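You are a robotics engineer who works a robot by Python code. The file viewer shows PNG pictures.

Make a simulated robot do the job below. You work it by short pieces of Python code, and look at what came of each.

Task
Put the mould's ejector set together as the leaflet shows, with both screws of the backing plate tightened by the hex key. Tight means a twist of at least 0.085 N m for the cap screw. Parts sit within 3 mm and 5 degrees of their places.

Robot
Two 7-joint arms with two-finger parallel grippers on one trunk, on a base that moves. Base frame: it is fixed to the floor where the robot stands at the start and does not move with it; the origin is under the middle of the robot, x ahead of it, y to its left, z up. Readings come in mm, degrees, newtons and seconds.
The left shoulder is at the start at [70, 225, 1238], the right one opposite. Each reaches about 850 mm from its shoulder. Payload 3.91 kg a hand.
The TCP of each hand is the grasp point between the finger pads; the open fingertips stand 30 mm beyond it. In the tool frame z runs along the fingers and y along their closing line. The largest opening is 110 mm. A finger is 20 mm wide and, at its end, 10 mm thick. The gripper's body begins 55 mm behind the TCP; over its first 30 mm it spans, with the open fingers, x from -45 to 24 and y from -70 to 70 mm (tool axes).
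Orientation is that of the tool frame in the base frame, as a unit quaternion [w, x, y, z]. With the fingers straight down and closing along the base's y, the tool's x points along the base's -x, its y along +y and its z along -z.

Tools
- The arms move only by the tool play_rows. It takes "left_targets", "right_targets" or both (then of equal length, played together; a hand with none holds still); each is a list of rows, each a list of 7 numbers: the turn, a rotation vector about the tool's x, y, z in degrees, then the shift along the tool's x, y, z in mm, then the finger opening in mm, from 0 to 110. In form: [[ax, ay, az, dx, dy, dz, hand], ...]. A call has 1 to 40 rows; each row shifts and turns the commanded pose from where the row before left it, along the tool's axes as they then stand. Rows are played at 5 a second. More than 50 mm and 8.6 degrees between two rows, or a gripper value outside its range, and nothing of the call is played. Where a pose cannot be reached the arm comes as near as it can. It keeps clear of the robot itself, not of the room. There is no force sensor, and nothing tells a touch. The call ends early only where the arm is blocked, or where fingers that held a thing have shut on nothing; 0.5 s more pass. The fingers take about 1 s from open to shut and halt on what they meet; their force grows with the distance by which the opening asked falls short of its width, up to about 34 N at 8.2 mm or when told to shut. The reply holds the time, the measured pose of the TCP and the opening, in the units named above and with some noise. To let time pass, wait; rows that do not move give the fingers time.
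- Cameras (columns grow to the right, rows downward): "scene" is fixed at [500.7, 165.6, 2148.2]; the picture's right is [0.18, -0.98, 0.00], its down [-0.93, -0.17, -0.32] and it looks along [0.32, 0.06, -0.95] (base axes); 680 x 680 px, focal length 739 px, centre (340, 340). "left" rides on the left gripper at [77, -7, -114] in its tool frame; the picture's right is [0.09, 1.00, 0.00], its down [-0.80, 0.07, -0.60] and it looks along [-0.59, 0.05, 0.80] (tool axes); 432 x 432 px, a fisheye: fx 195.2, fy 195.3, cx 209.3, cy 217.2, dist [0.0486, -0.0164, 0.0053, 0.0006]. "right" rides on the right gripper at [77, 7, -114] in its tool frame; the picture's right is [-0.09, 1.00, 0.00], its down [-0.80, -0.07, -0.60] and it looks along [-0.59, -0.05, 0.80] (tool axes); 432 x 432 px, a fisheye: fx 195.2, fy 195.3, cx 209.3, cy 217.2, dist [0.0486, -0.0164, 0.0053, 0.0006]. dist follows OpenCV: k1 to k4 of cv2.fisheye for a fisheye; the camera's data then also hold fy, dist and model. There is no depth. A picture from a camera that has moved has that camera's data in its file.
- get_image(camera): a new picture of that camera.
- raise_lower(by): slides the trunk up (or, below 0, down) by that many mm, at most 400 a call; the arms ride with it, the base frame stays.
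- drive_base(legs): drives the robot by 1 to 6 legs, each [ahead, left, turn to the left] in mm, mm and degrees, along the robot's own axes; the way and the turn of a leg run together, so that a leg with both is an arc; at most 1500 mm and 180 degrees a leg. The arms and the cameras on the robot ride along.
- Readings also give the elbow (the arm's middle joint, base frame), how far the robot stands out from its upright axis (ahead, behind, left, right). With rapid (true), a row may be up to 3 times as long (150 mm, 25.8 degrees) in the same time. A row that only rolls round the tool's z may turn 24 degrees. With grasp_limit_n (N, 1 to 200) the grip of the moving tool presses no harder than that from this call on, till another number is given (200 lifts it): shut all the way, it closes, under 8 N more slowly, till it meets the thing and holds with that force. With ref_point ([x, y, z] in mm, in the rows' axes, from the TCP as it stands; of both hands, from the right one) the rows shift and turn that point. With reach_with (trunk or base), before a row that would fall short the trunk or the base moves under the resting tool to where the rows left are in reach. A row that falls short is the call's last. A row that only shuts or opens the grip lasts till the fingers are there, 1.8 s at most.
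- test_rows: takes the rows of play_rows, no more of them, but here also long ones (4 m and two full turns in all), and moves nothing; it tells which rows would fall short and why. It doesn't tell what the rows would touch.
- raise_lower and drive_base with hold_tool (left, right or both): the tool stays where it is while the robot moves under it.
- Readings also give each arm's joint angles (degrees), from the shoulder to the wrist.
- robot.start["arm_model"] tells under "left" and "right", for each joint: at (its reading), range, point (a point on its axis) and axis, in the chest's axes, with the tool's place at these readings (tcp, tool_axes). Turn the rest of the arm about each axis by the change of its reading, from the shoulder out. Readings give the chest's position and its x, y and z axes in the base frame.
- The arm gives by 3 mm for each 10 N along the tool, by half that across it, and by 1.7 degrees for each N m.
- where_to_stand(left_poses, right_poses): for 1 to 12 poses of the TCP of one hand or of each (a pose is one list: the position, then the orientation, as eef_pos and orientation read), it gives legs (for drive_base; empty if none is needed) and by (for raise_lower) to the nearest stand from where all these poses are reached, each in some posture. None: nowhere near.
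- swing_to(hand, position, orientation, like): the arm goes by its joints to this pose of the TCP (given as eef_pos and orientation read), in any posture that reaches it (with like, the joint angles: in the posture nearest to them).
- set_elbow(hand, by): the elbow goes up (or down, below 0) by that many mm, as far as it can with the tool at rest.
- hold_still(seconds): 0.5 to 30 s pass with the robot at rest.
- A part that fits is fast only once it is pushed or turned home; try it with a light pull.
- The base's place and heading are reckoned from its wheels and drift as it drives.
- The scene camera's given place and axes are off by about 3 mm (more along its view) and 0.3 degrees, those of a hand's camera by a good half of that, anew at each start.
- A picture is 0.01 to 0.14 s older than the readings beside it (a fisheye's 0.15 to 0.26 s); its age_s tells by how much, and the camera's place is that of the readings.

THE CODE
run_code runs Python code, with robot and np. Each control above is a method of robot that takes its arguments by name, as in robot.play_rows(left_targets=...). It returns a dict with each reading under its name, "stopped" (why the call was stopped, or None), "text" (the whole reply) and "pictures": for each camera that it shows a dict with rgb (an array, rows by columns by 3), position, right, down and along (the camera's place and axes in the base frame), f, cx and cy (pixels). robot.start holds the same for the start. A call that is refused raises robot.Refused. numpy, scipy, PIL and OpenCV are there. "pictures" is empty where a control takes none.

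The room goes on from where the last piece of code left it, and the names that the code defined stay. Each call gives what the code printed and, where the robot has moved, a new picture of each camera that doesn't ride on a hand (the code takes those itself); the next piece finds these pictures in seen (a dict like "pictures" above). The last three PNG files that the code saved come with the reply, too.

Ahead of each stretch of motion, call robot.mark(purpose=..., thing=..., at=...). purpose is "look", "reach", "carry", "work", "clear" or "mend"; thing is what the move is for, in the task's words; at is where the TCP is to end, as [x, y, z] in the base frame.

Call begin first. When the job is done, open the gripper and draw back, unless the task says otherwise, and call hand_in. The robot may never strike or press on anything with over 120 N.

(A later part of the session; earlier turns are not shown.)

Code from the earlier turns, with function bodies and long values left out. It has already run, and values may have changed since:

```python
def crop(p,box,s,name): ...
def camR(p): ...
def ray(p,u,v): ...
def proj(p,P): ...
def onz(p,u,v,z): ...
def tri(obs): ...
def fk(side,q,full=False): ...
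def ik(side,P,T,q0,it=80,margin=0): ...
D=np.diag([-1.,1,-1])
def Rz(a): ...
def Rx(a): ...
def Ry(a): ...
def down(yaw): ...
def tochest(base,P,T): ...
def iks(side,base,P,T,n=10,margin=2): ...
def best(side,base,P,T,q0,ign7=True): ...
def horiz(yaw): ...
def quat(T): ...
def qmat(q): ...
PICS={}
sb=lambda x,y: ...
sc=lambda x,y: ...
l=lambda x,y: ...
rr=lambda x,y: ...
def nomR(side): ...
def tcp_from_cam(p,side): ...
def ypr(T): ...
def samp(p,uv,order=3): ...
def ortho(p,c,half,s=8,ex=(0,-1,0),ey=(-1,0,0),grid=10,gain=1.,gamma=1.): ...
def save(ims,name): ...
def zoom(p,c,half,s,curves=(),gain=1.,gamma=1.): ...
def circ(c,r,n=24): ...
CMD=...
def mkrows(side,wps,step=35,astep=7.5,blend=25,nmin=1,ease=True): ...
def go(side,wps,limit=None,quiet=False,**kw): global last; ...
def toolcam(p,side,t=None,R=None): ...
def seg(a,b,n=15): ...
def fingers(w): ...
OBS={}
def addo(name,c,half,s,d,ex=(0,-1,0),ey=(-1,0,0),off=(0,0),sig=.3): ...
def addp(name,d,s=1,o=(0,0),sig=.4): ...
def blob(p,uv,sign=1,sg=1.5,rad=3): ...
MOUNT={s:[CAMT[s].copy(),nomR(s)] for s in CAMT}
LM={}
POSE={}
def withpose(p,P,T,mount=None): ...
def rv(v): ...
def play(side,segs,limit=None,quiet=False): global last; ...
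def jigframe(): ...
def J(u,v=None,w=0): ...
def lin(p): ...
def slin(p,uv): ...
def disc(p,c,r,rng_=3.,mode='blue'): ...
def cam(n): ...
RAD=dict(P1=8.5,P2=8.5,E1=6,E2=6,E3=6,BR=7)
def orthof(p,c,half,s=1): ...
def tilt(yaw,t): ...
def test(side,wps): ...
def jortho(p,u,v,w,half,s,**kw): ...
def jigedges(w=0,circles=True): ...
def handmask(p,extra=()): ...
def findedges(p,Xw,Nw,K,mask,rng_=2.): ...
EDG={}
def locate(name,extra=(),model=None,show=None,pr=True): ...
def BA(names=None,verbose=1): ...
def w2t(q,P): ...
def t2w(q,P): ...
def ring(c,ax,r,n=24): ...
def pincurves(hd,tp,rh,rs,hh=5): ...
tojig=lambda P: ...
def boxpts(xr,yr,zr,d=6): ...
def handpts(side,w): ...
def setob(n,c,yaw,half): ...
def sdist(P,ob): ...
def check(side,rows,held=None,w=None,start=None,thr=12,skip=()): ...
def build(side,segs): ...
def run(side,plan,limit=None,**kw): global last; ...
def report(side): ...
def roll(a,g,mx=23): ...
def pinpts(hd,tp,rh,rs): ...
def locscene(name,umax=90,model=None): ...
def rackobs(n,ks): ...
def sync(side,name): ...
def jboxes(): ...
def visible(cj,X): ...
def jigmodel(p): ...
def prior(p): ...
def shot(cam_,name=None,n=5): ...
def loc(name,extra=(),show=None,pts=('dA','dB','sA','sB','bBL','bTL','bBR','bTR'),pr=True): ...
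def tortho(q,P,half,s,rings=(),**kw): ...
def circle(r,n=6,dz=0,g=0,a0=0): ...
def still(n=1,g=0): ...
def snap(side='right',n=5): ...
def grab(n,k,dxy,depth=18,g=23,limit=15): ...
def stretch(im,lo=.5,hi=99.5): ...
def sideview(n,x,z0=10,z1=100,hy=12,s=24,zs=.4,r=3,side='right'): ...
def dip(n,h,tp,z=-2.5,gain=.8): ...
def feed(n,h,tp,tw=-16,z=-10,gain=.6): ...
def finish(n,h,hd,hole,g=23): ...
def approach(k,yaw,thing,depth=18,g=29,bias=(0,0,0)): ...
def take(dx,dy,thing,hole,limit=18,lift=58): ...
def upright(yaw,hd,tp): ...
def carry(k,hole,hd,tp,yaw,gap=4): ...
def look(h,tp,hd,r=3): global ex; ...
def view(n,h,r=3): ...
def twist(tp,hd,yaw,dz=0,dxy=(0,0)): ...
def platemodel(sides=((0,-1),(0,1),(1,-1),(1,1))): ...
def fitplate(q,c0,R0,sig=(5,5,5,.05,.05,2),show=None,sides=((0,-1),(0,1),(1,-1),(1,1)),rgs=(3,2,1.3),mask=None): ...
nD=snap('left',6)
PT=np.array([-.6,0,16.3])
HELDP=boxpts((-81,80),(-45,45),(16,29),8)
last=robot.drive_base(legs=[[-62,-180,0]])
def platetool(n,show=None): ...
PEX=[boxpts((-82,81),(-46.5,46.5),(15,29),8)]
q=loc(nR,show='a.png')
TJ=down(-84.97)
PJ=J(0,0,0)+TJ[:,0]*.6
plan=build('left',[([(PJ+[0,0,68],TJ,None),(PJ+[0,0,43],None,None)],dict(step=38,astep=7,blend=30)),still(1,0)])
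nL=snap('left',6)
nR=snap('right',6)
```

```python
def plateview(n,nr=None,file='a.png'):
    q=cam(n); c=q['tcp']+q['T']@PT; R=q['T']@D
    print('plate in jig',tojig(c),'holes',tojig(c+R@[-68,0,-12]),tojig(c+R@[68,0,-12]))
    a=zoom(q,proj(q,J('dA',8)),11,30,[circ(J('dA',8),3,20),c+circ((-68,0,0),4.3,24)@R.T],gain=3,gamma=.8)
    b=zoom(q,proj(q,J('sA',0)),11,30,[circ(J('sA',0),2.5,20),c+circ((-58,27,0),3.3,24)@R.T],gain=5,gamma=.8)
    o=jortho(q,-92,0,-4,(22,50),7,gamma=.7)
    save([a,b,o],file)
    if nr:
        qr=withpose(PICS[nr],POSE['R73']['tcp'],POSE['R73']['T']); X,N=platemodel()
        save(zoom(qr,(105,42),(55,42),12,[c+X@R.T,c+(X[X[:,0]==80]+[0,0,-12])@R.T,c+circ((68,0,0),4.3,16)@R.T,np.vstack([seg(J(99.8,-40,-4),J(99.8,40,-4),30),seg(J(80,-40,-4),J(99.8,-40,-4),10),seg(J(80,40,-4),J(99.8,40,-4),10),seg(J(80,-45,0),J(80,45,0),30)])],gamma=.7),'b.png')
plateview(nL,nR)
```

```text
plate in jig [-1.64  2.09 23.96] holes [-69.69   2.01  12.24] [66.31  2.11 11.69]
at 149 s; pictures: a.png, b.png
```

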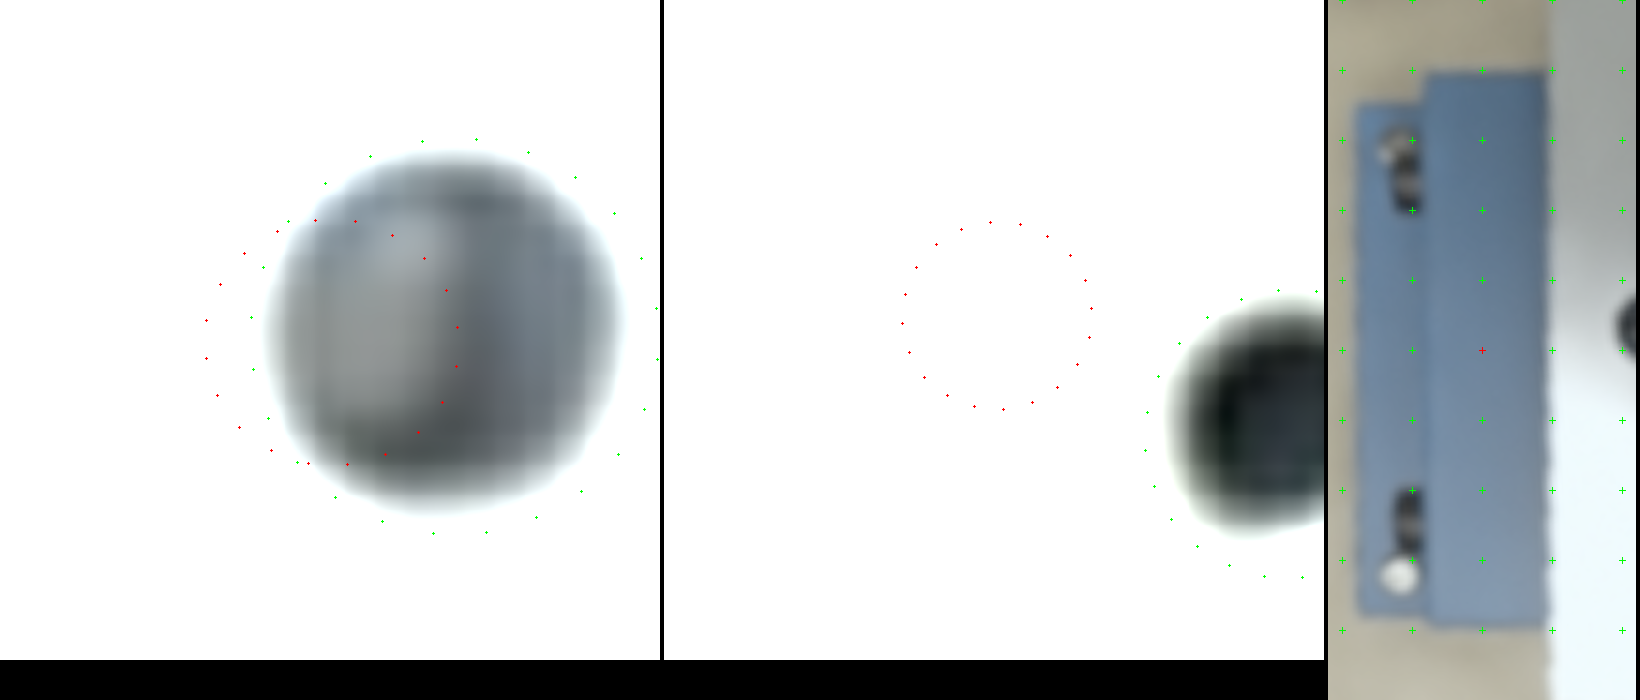

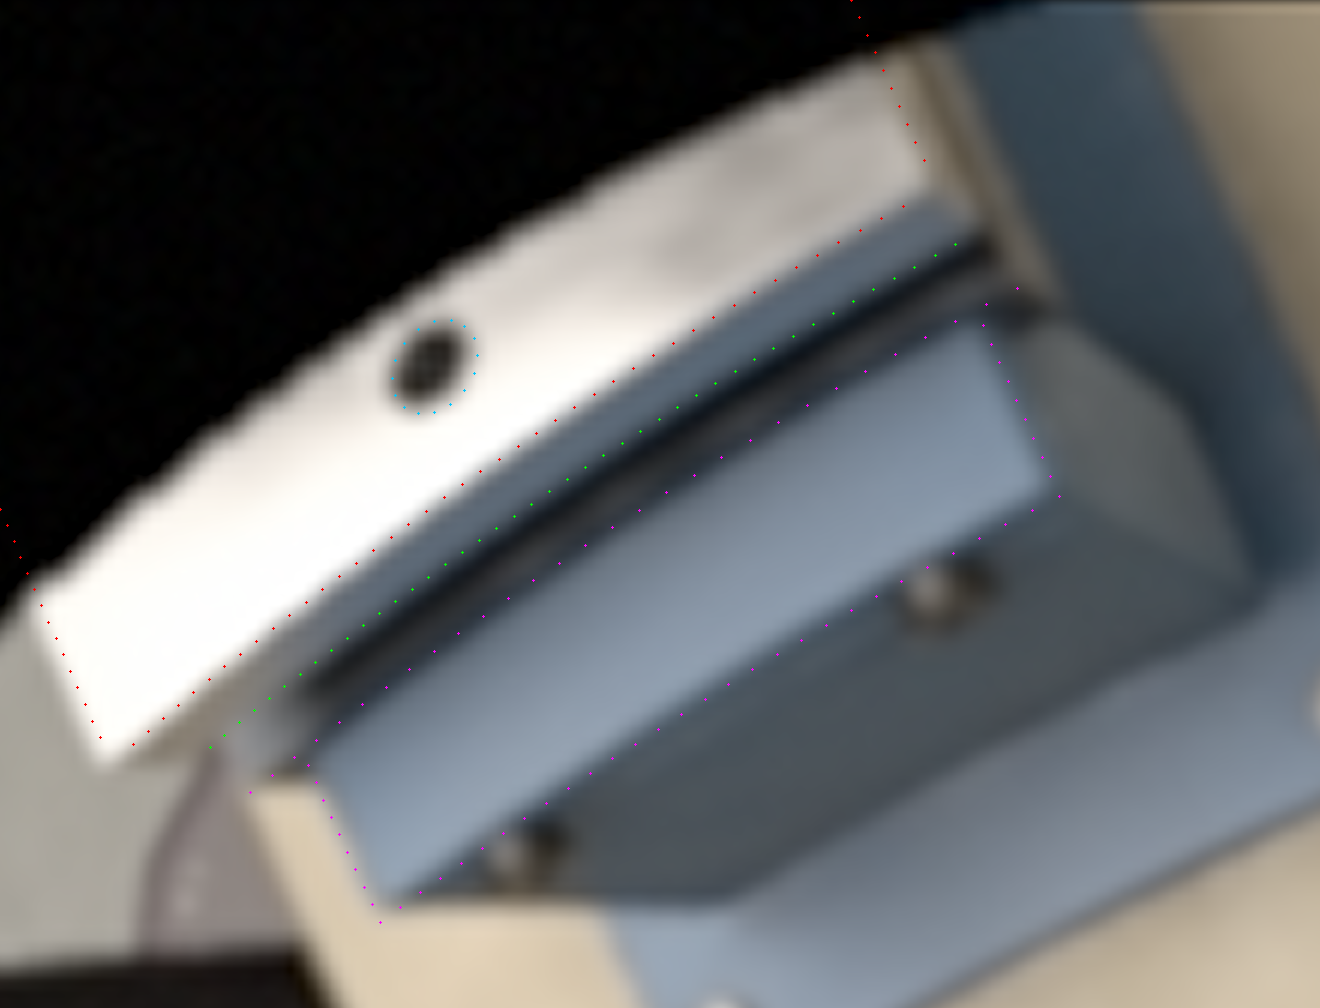

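```python
run('left',build('left',[('rows',[[0,0,0,-1.3,-1.6,2,0]]),still(1,0)]))
nL=snap('left',6); nR=snap('right',6)
q2=loc(nL,PEX,pts=('bBL','bTL')); plateview(nL,nR)
```

```text
left cmd [ 801.06   50.73 1010.55] meas-cmd [ 1.54  0.87 -2.85] [0.23 0.25 0.08] w 89.8 j [118.6, 8.3, -110.6, 111.3, -64.9, 20.6, 107.3] chest 1239.7 t 149.4
L76 tcp [ 803.08   52.65 1008.18] [-85.08   0.34  -0.29] d [ 0.11  0.71 -0.57 -0.01  0.01 -0.09] n 23 rms 0.29 tcp-cmd [ 2.02  1.91 -2.37]
    {}
plate in jig [-0.52  0.5  22.33] holes [-68.59   0.57  10.73] [67.4   0.3   9.93]
at 149 s; pictures: scene, a.png, b.png
```

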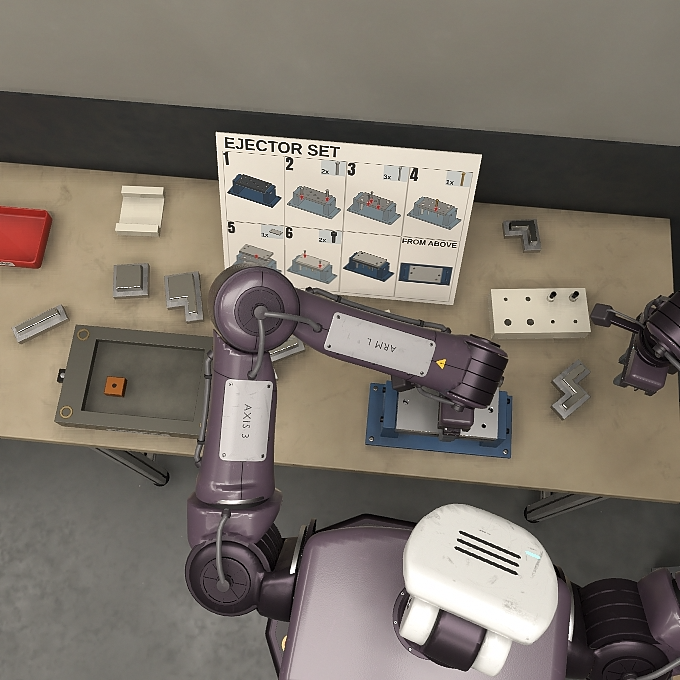

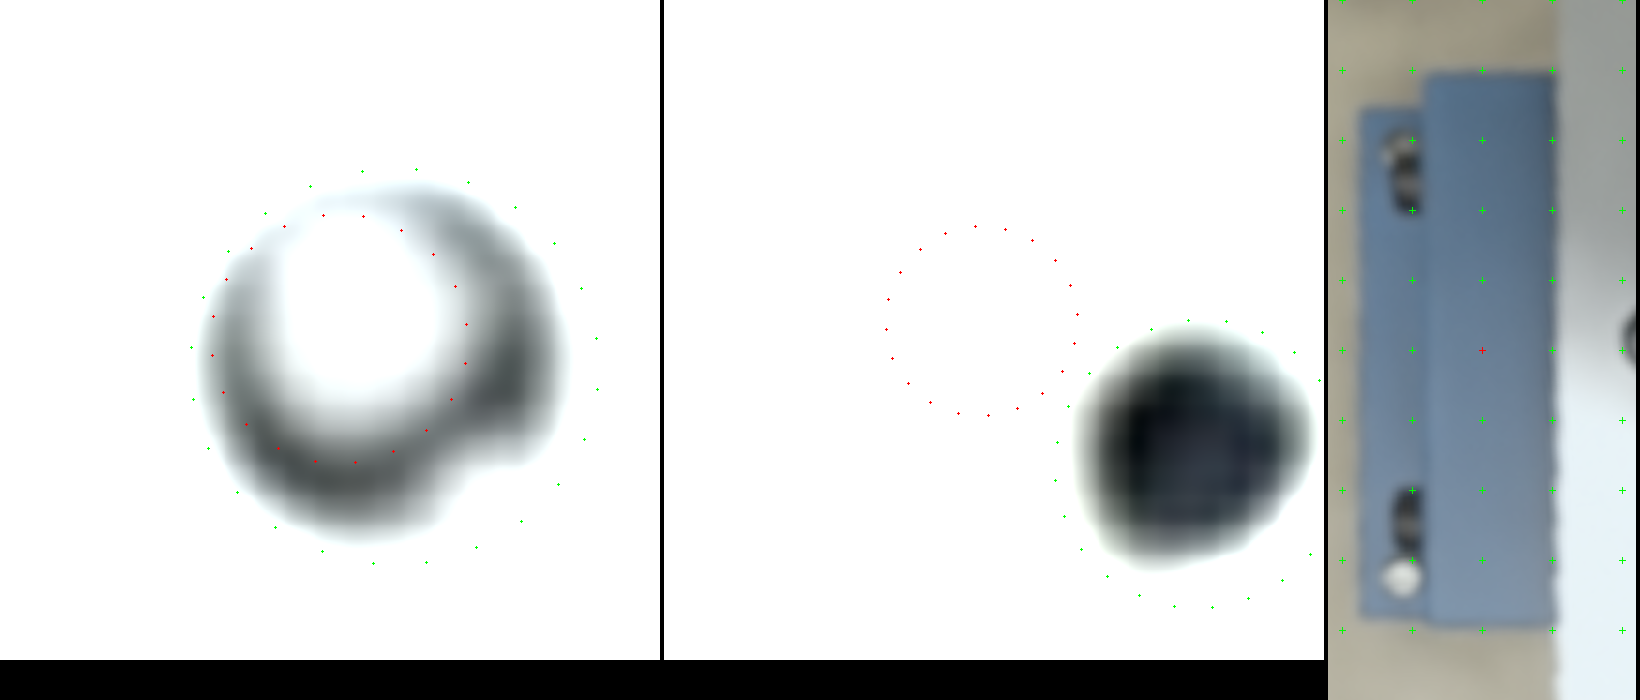

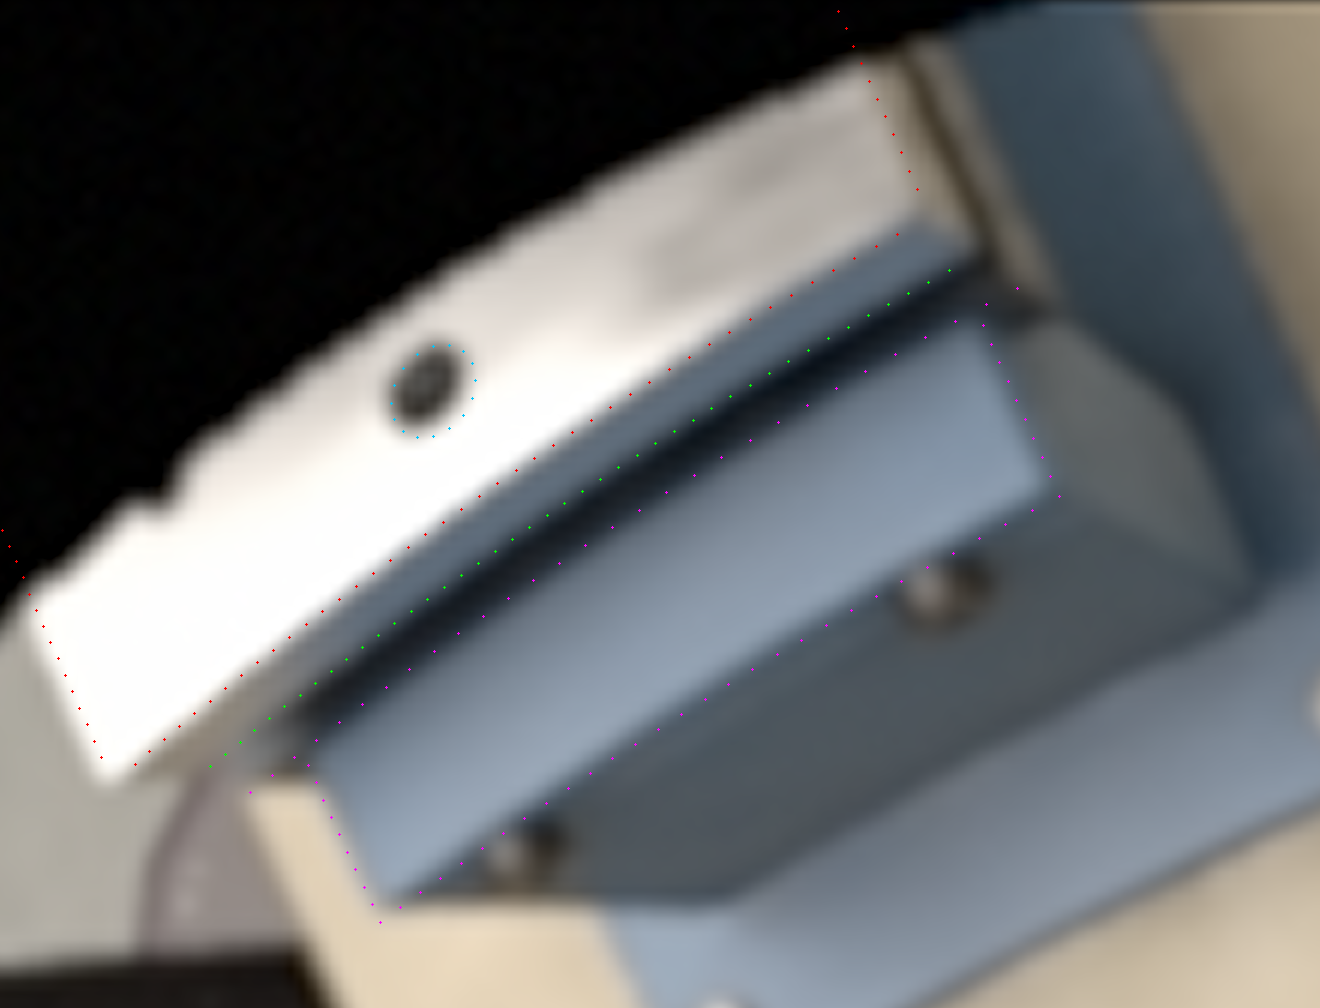

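```python
run('left',build('left',[('rows',[[0,0,0,-.2,-.2,2,0],[0,0,0,0,0,2.5,0],[0,0,0,0,0,2.5,0]])]))
nL=snap('left',4); nR=snap('right',4)
q2=loc(nL,PEX,pts=('bBL','bTL')); platetool(nL); plateview(nL,nR)
```

```text
left cmd [ 800.88   50.52 1003.55] meas-cmd [ 0.92  1.98 -4.75] [0.23 0.25 0.16] w 89.8 j [117.6, 7.9, -111.3, 111.1, -64.4, 19.5, 107.3] chest 1239.7 t 150.3
L78 tcp [ 802.87   52.34 1000.57] [-85.05   0.37  -0.26] d [-0.09 -0.52  0.3   0.    0.02 -0.19] n 24 rms 0.36 tcp-cmd [ 1.99  1.83 -2.98]
    {}
plate [-0.64 -0.05 16.24] d [-0.04 -0.05 -0.06  0.   -0.23 -0.07] n 96 rms 0.15
plate in jig [-0.25  0.27 14.71] holes [-68.32   0.31   3.15] [67.67  0.13  2.28]
at 150 s; pictures: scene, a.png, b.png
```

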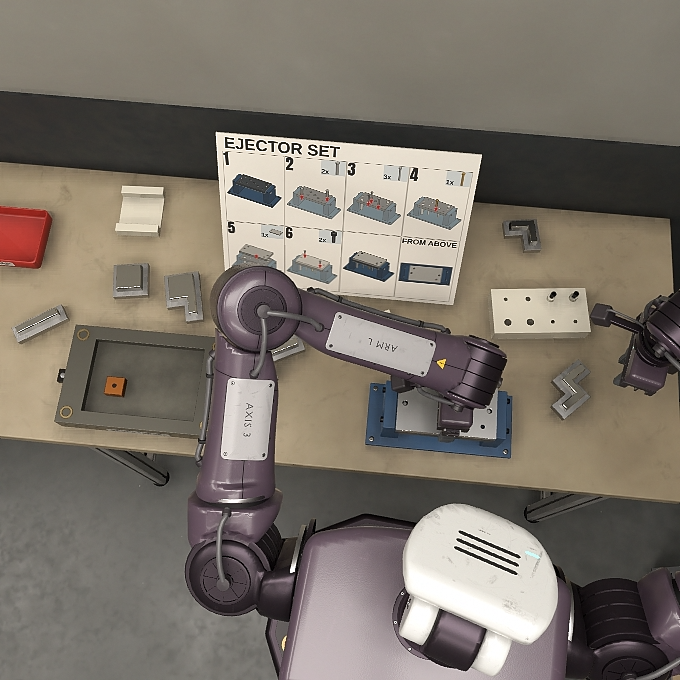

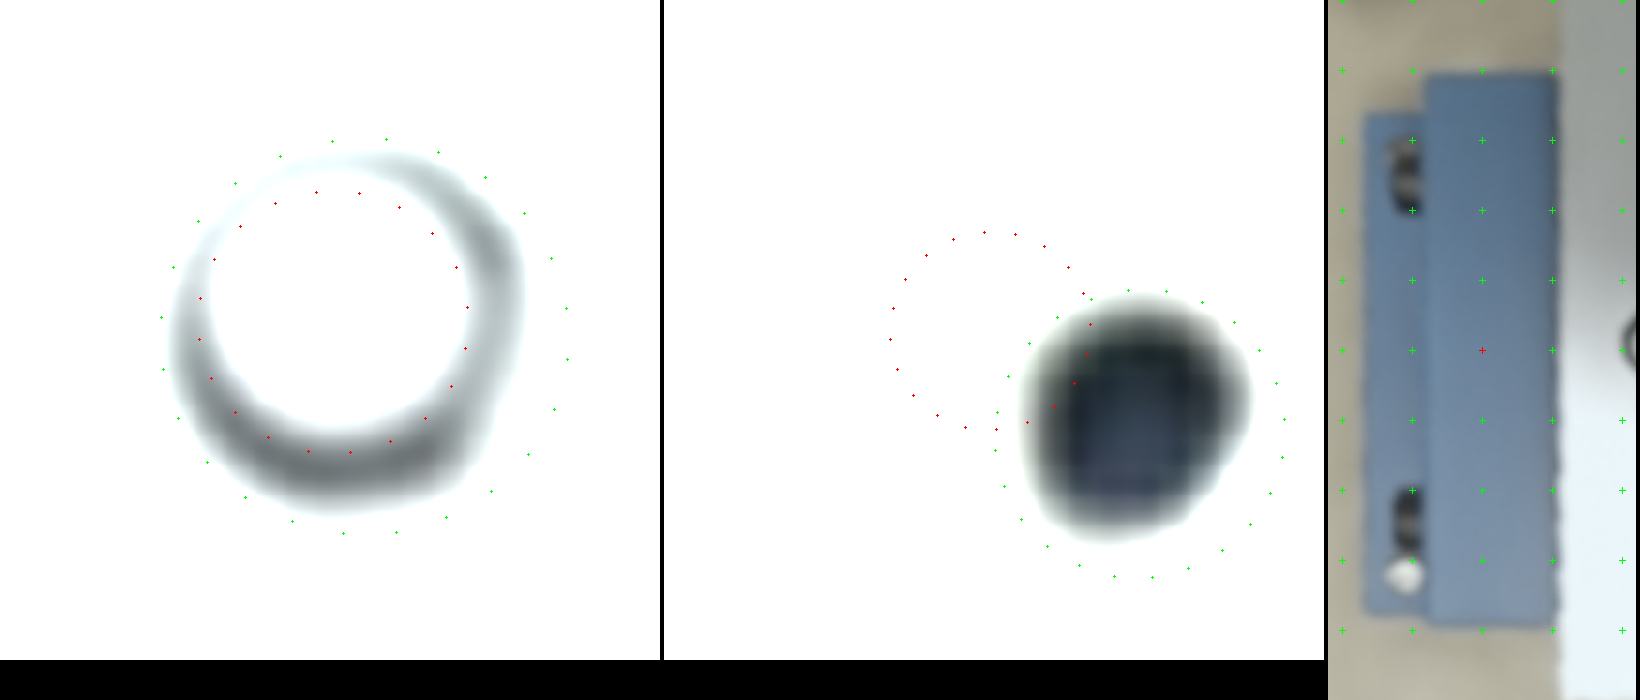

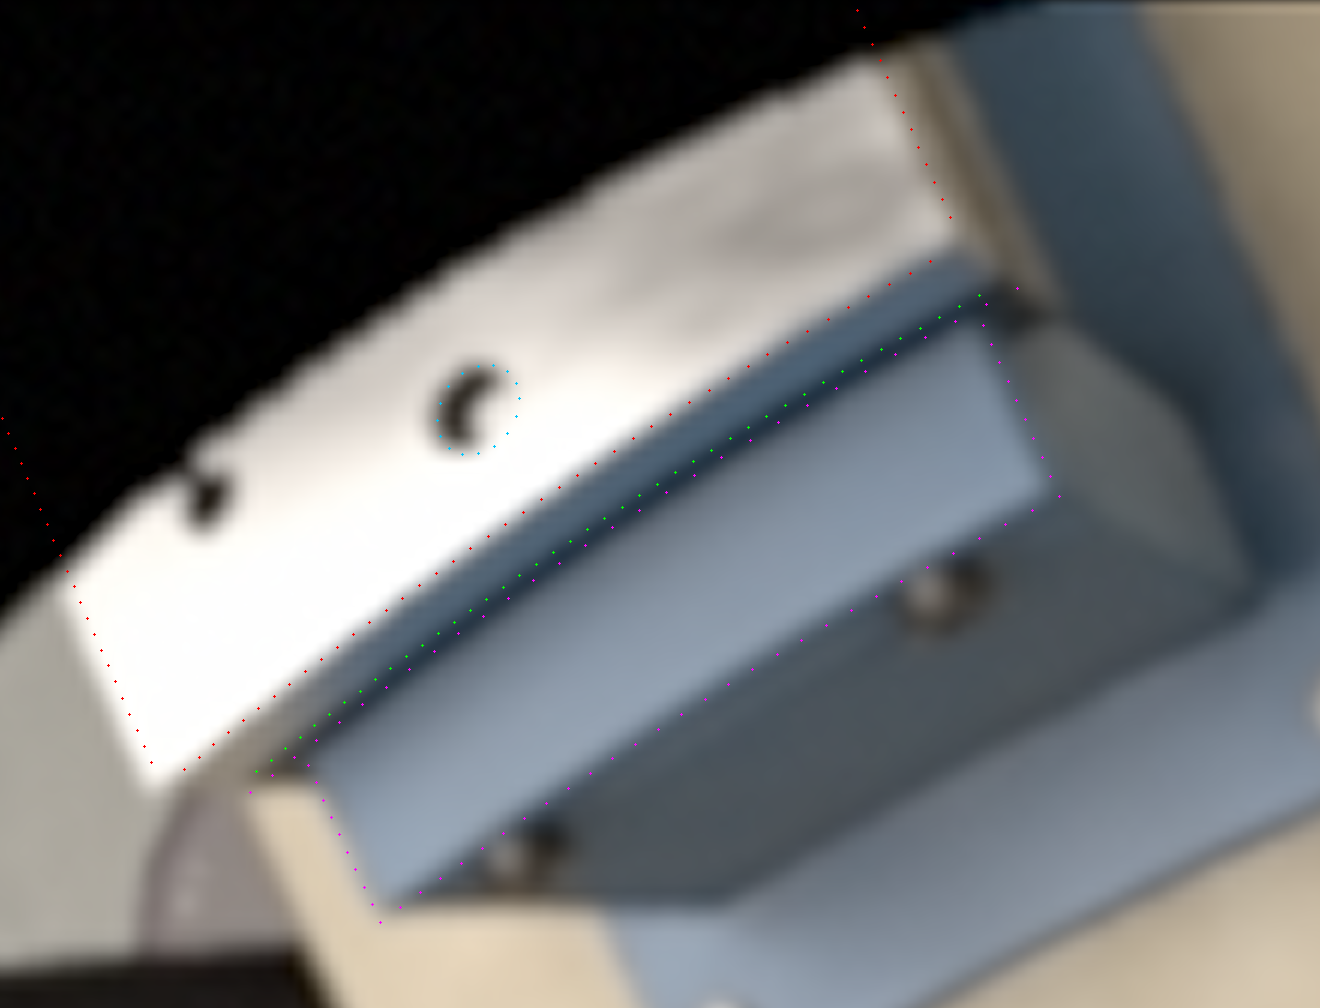

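```python
robot.mark(purpose='work',thing='backing plate',at=[803,52,997])
run('left',build('left',[('rows',[[0,0,0,0,0,3,0],[0,0,0,.2,0.2,3.5,0],[0,0,0,.2,0.2,3.5,0]]),still(1,0)]))
nL=snap('left',4); nR=snap('right',4)
q2=loc(nL,PEX,pts=('bBL','bTL')); platetool(nL); plateview(nL,nR)
```

```text
left cmd [801.24  50.95 993.55] meas-cmd [0.46 2.35 5.95] [0.   0.   0.24] w 89.8 j [117.2, 7.9, -111.5, 110.7, -64.3, 19.1, 107.0] chest 1241.1 t 151.2
L80 tcp [802.68  52.44 998.84] [-85.08   0.07  -0.06] d [ 0.17 -0.39 -1.33 -0.02  0.01 -0.24] n 24 rms 0.37 tcp-cmd [1.44 1.49 5.29]
    {}
plate [-0.63 -0.04 16.26] d [-0.03 -0.04 -0.04  0.   -0.14 -0.05] n 96 rms 0.14
plate in jig [-0.27  0.15 12.99] holes [-68.29   0.27   1.07] [67.71  0.01  0.91]
at 151 s; pictures: scene, a.png, b.png
```

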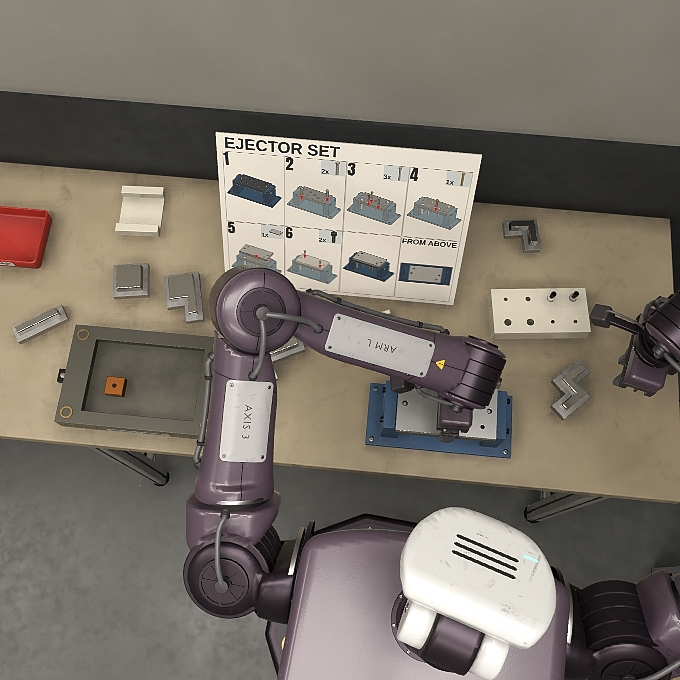

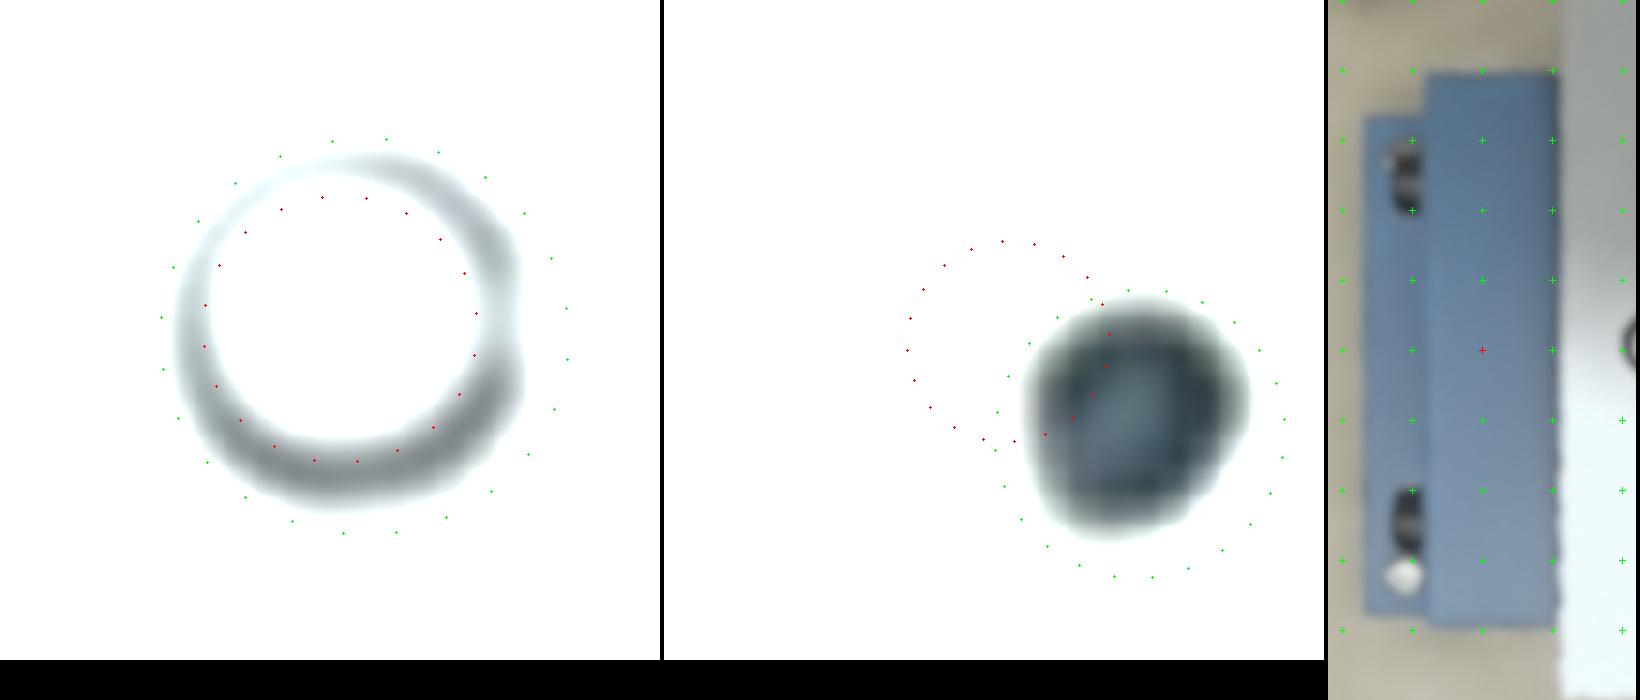

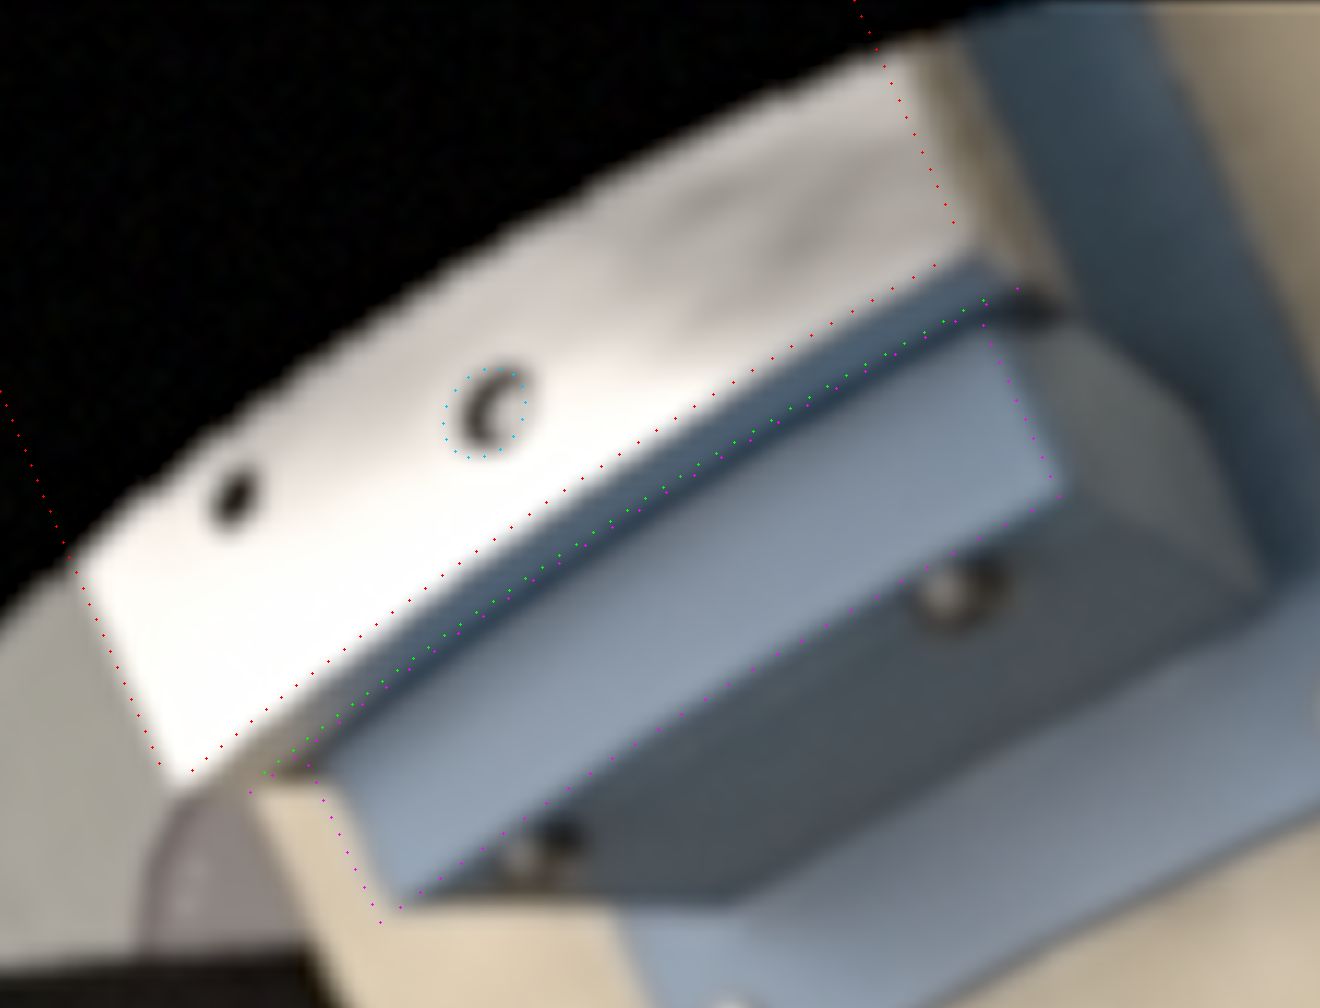

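```python
robot.mark(purpose='clear',thing='backing plate',at=[890,320,1040])
run('left',build('left',[('rows',[[0,0,0,0,0,-4.5,0],[0,0,0,0,0,0,106]])]))
nL=snap('left',4); nR2=snap('right',4); platetool(nL)
TOPW=12
q2=loc(nL,pts=('bBL','bTL')); qr=loc(nR2,pts=('bBR','bTR'),show='b.png')
setob('bplate',J(0,0,6),-84.97,(80,45,6))
P=CMD['left'][0]
plan=build('left',[([(P+[0,0,50],None,None),((890,320,1040),down(-140),40)],dict(step=42,astep=8,blend=30)),still(1,40)])
o=check('left',plan[0],thr=25)
run('left',plan); nK=snap('left',6); q=loc(nK,pts=('bBL','bTL'),show='c.png')
crop(PICS[nK],(0,0,432,432),2.5,'a.png')
```

```text
left cmd [801.24  50.95 998.05] meas-cmd [ 0.96  2.85 -3.25] [0.08 0.08 0.24] w 105.7 j [116.8, 7.9, -111.7, 110.9, -64.1, 18.5, 107.1] chest 1240.4 t 152.5
plate [-0.46  0.36 13.1 ] d [ 0.14  0.36 -3.2   0.   -0.09 -0.15] n 116 rms 0.15
L82 tcp [802.22  52.24 994.65] [-85.17   0.14  -0.08] d [-1.   -0.47 -1.4  -0.    0.01 -0.31] n 77 rms 0.25 tcp-cmd [ 0.98  1.28 -3.4 ]
    {}
R83 tcp [ 889.85 -200.48 1082.94] [-99.33  -0.36   0.12] d [ 0.15 -1.54  3.05 -0.02  0.01 -0.04] n 59 rms 0.28 tcp-cmd [ 0.25 -1.48  2.54]
    {'bBR': [-0.3, -0.2]}
rows 11 clearance {('fing', 'jig'): (8.7, 0), ('fing', 'supp'): (14.2, 0), ('fing', 'bplate'): (6.6, 0)} end [ 890.  320. 1040.]
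left cmd [ 890.  320. 1040.] meas-cmd [ 2.6  2.4 -1.6] [-0.04  0.11  0.13] w 39.9 j [131.9, 45.8, -132.5, 109.7, -71.0, 22.7, 7.1] chest 1240.3 t 155.8
L84 tcp [ 893.14  322.3  1039.09] [-139.91   -0.05   -0.09] d [0. 0. 0. 0. 0. 0.] n 0 rms nan tcp-cmd [ 3.14  2.3  -0.91]
Traceback (most recent call last):
  File "code107", line 10, in <module>
    run('left',plan); nK=snap('left',6); q=loc(nK,pts=('bBL','bTL'),show='c.png')
                                           ~~~^^^^^^^^^^^^^^^^^^^^^^^^^^^^^^^^^^^
  File "code44", line 56, in loc
    q=locate(name,extra,jigmodel(p),show,pr)
  File "code27", line 50, in locate
    u=uv[ok]; cc=(u.min(0)+u.max(0))/2; hh=np.ceil((u.max(0)-u.min(0))/2+12); save(zoom(q,cc,hh,int(650/hh.max()),[Xw[ok]],gamma=.6),show)
                  ~~~~~^^^
ValueError: zero-size array to reduction operation minimum which has no identity
at 156 s; pictures: scene, b.png
```

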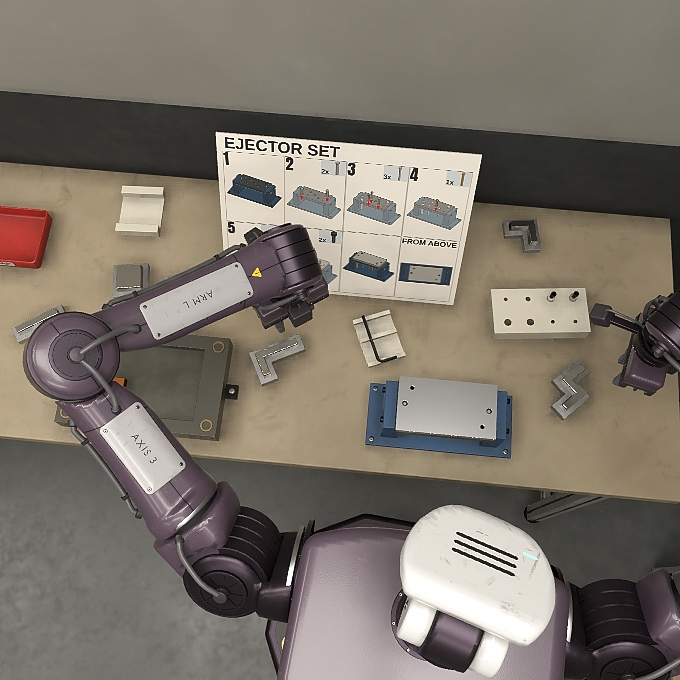

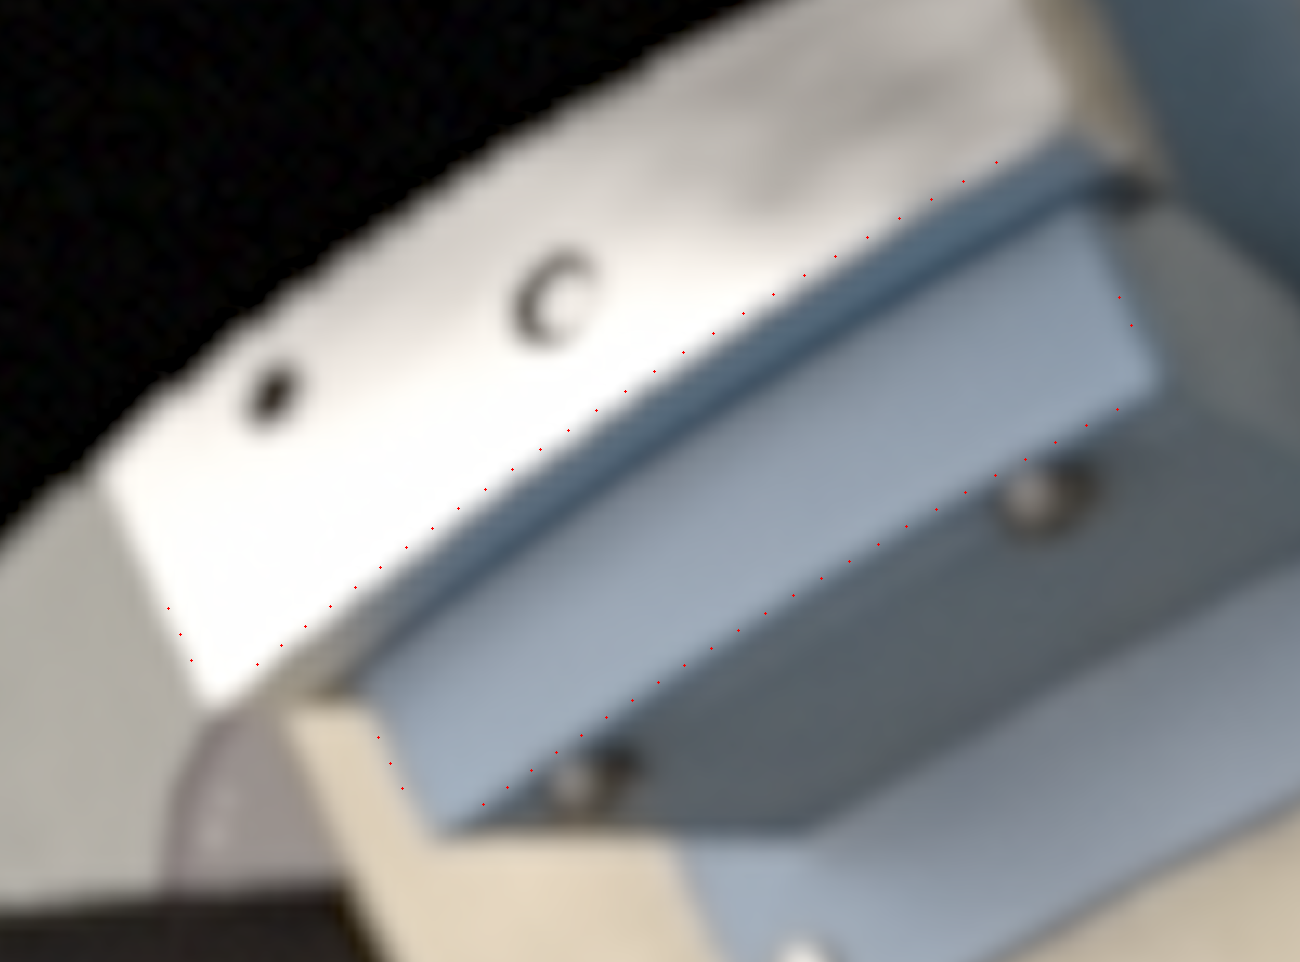

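```python
POSE.pop(nK,None); EDG.pop(nK,None); OBS.pop(nK,None)
print(RAD)
crop(PICS[nK],(0,0,432,432),2.5,'a.png')
cands=[]
for n,p in PICS.items():
    if p['cam']=='right':
        try: q=cam(n)
        except Exception: continue
        for k in ('S1','S2'):
            uv=proj(q,LM[k]); d=q['position']-LM[k]
            if 10<uv[0]<420 and 10<uv[1]<420 and handmask(q)[int(uv[1]),int(uv[0])]: cands.append((round(np.linalg.norm(d)),round(np.degrees(np.arccos(d[2]/np.linalg.norm(d)))),n,k))
print(sorted(cands)[:30])
```

```text
{'P1': 8.5, 'P2': 8.5, 'E1': 6, 'E2': 6, 'E3': 6, 'BR': 7, 'hP1': 6.6, 'hP2': 6.6}
[(142, 9, 'R38', 'S1'), (144, 9, 'R39', 'S1'), (154, 24, 'R38', 'S2'), (155, 24, 'R39', 'S2'), (162, 27, 'R30', 'S1'), (163, 19, 'R4', 'S1'), (168, 23, 'R4', 'S2'), (183, 39, 'R30', 'S2'), (187, 16, 'R3', 'S1'), (189, 42, 'R17', 'S1'), (192, 21, 'R3', 'S2'), (192, 23, 'R29', 'S1'), (204, 6, 'R40', 'S1'), (207, 38, 'R19', 'S1'), (208, 38, 'R18', 'S1'), (210, 33, 'R29', 'S2'), (212, 17, 'R40', 'S2'), (280, 55, 'R14', 'S1'), (284, 54, 'R13', 'S1'), (285, 52, 'R12', 'S1'), (287, 25, 'R6', 'S1'), (293, 28, 'R5', 'S1'), (296, 29, 'R75', 'S1'), (296, 29, 'R77', 'S1'), (296, 29, 'R79', 'S1'), (298, 29, 'R73', 'S1'), (298, 29, 'R81', 'S1'), (300, 29, 'R83', 'S1'), (301, 30, 'R75', 'S2'), (301, 30, 'R77', 'S2')]
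at 156 s; pictures: a.png
```

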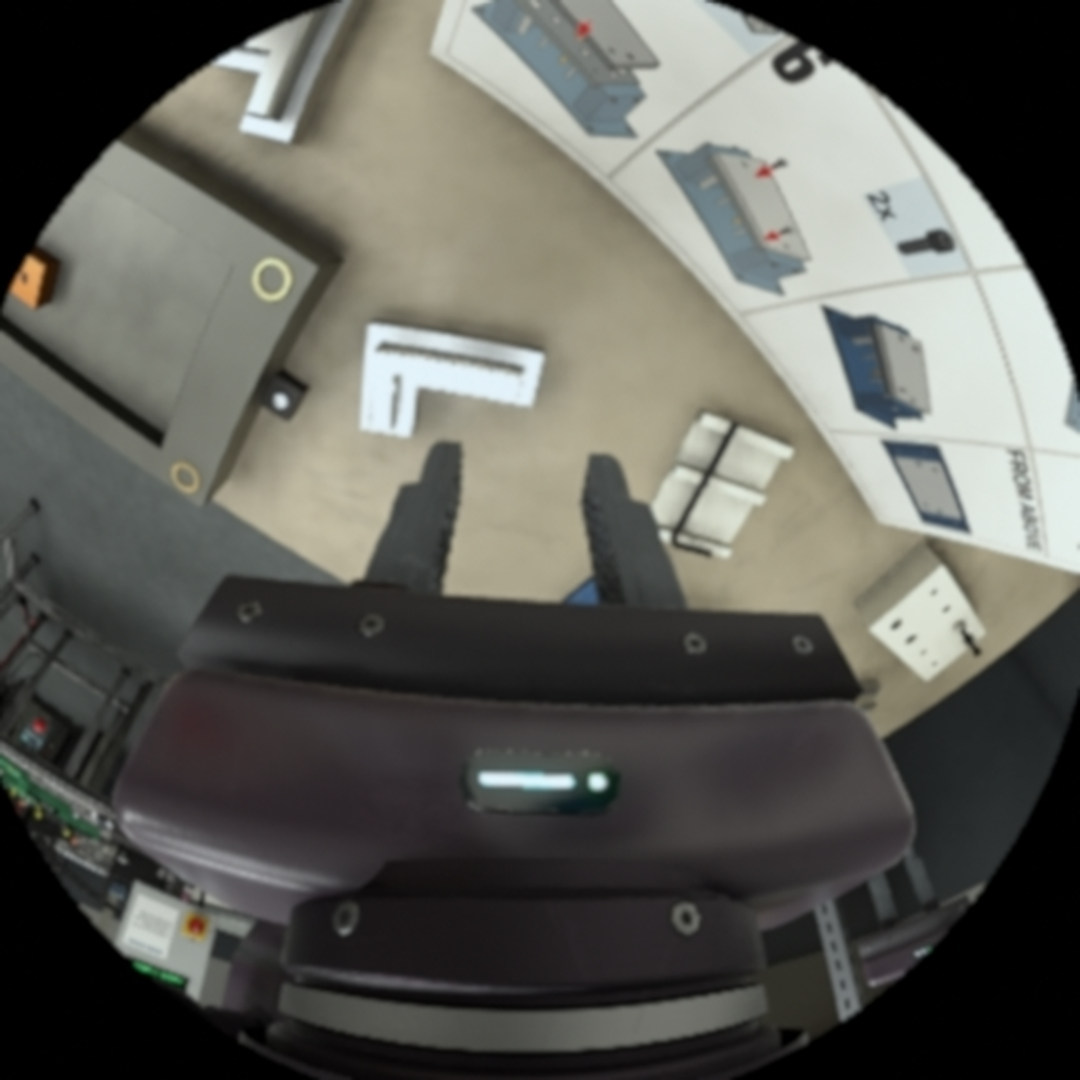

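```python
def vview(q,P,half=(14,20),s=14,grid=5,**kw):
    d=(np.asarray(P)-q['position'])*[1,1,0]; d/=np.linalg.norm(d); ex=np.cross(d,[0,0,1.])
    return ortho(q,P,half,s,ex=ex,ey=(0,0,-1),grid=grid,**kw)
ims=[];im2=[]
for n,k in (('R38','S1'),('R38','S2'),('R30','S2'),('R17','S1'),('R12','S1')):
    q=cam(n); P=np.r_[LM[k][:2],935.8]
    ims.append(zoom(q,proj(q,P-[0,0,7]),20,8,[circ(P,5,16),circ(P-[0,0,6],5,16)],gamma=.6))
    im2.append(zoom(q,proj(q,P-[0,0,7]),20,8,gamma=.5))
save(np.vstack([np.hstack(ims),np.hstack(im2)]),'a.png')
save([vview(cam(n),np.r_[LM[k][:2],925],gamma=.6) for n,k in (('R30','S2'),('R17','S1'),('R12','S1'))],'b.png')
save(zoom(PICS[nK],(370,96),(20,14),30),'c.png')
```

```text
at 156 s; pictures: a.png, b.png, c.png
```

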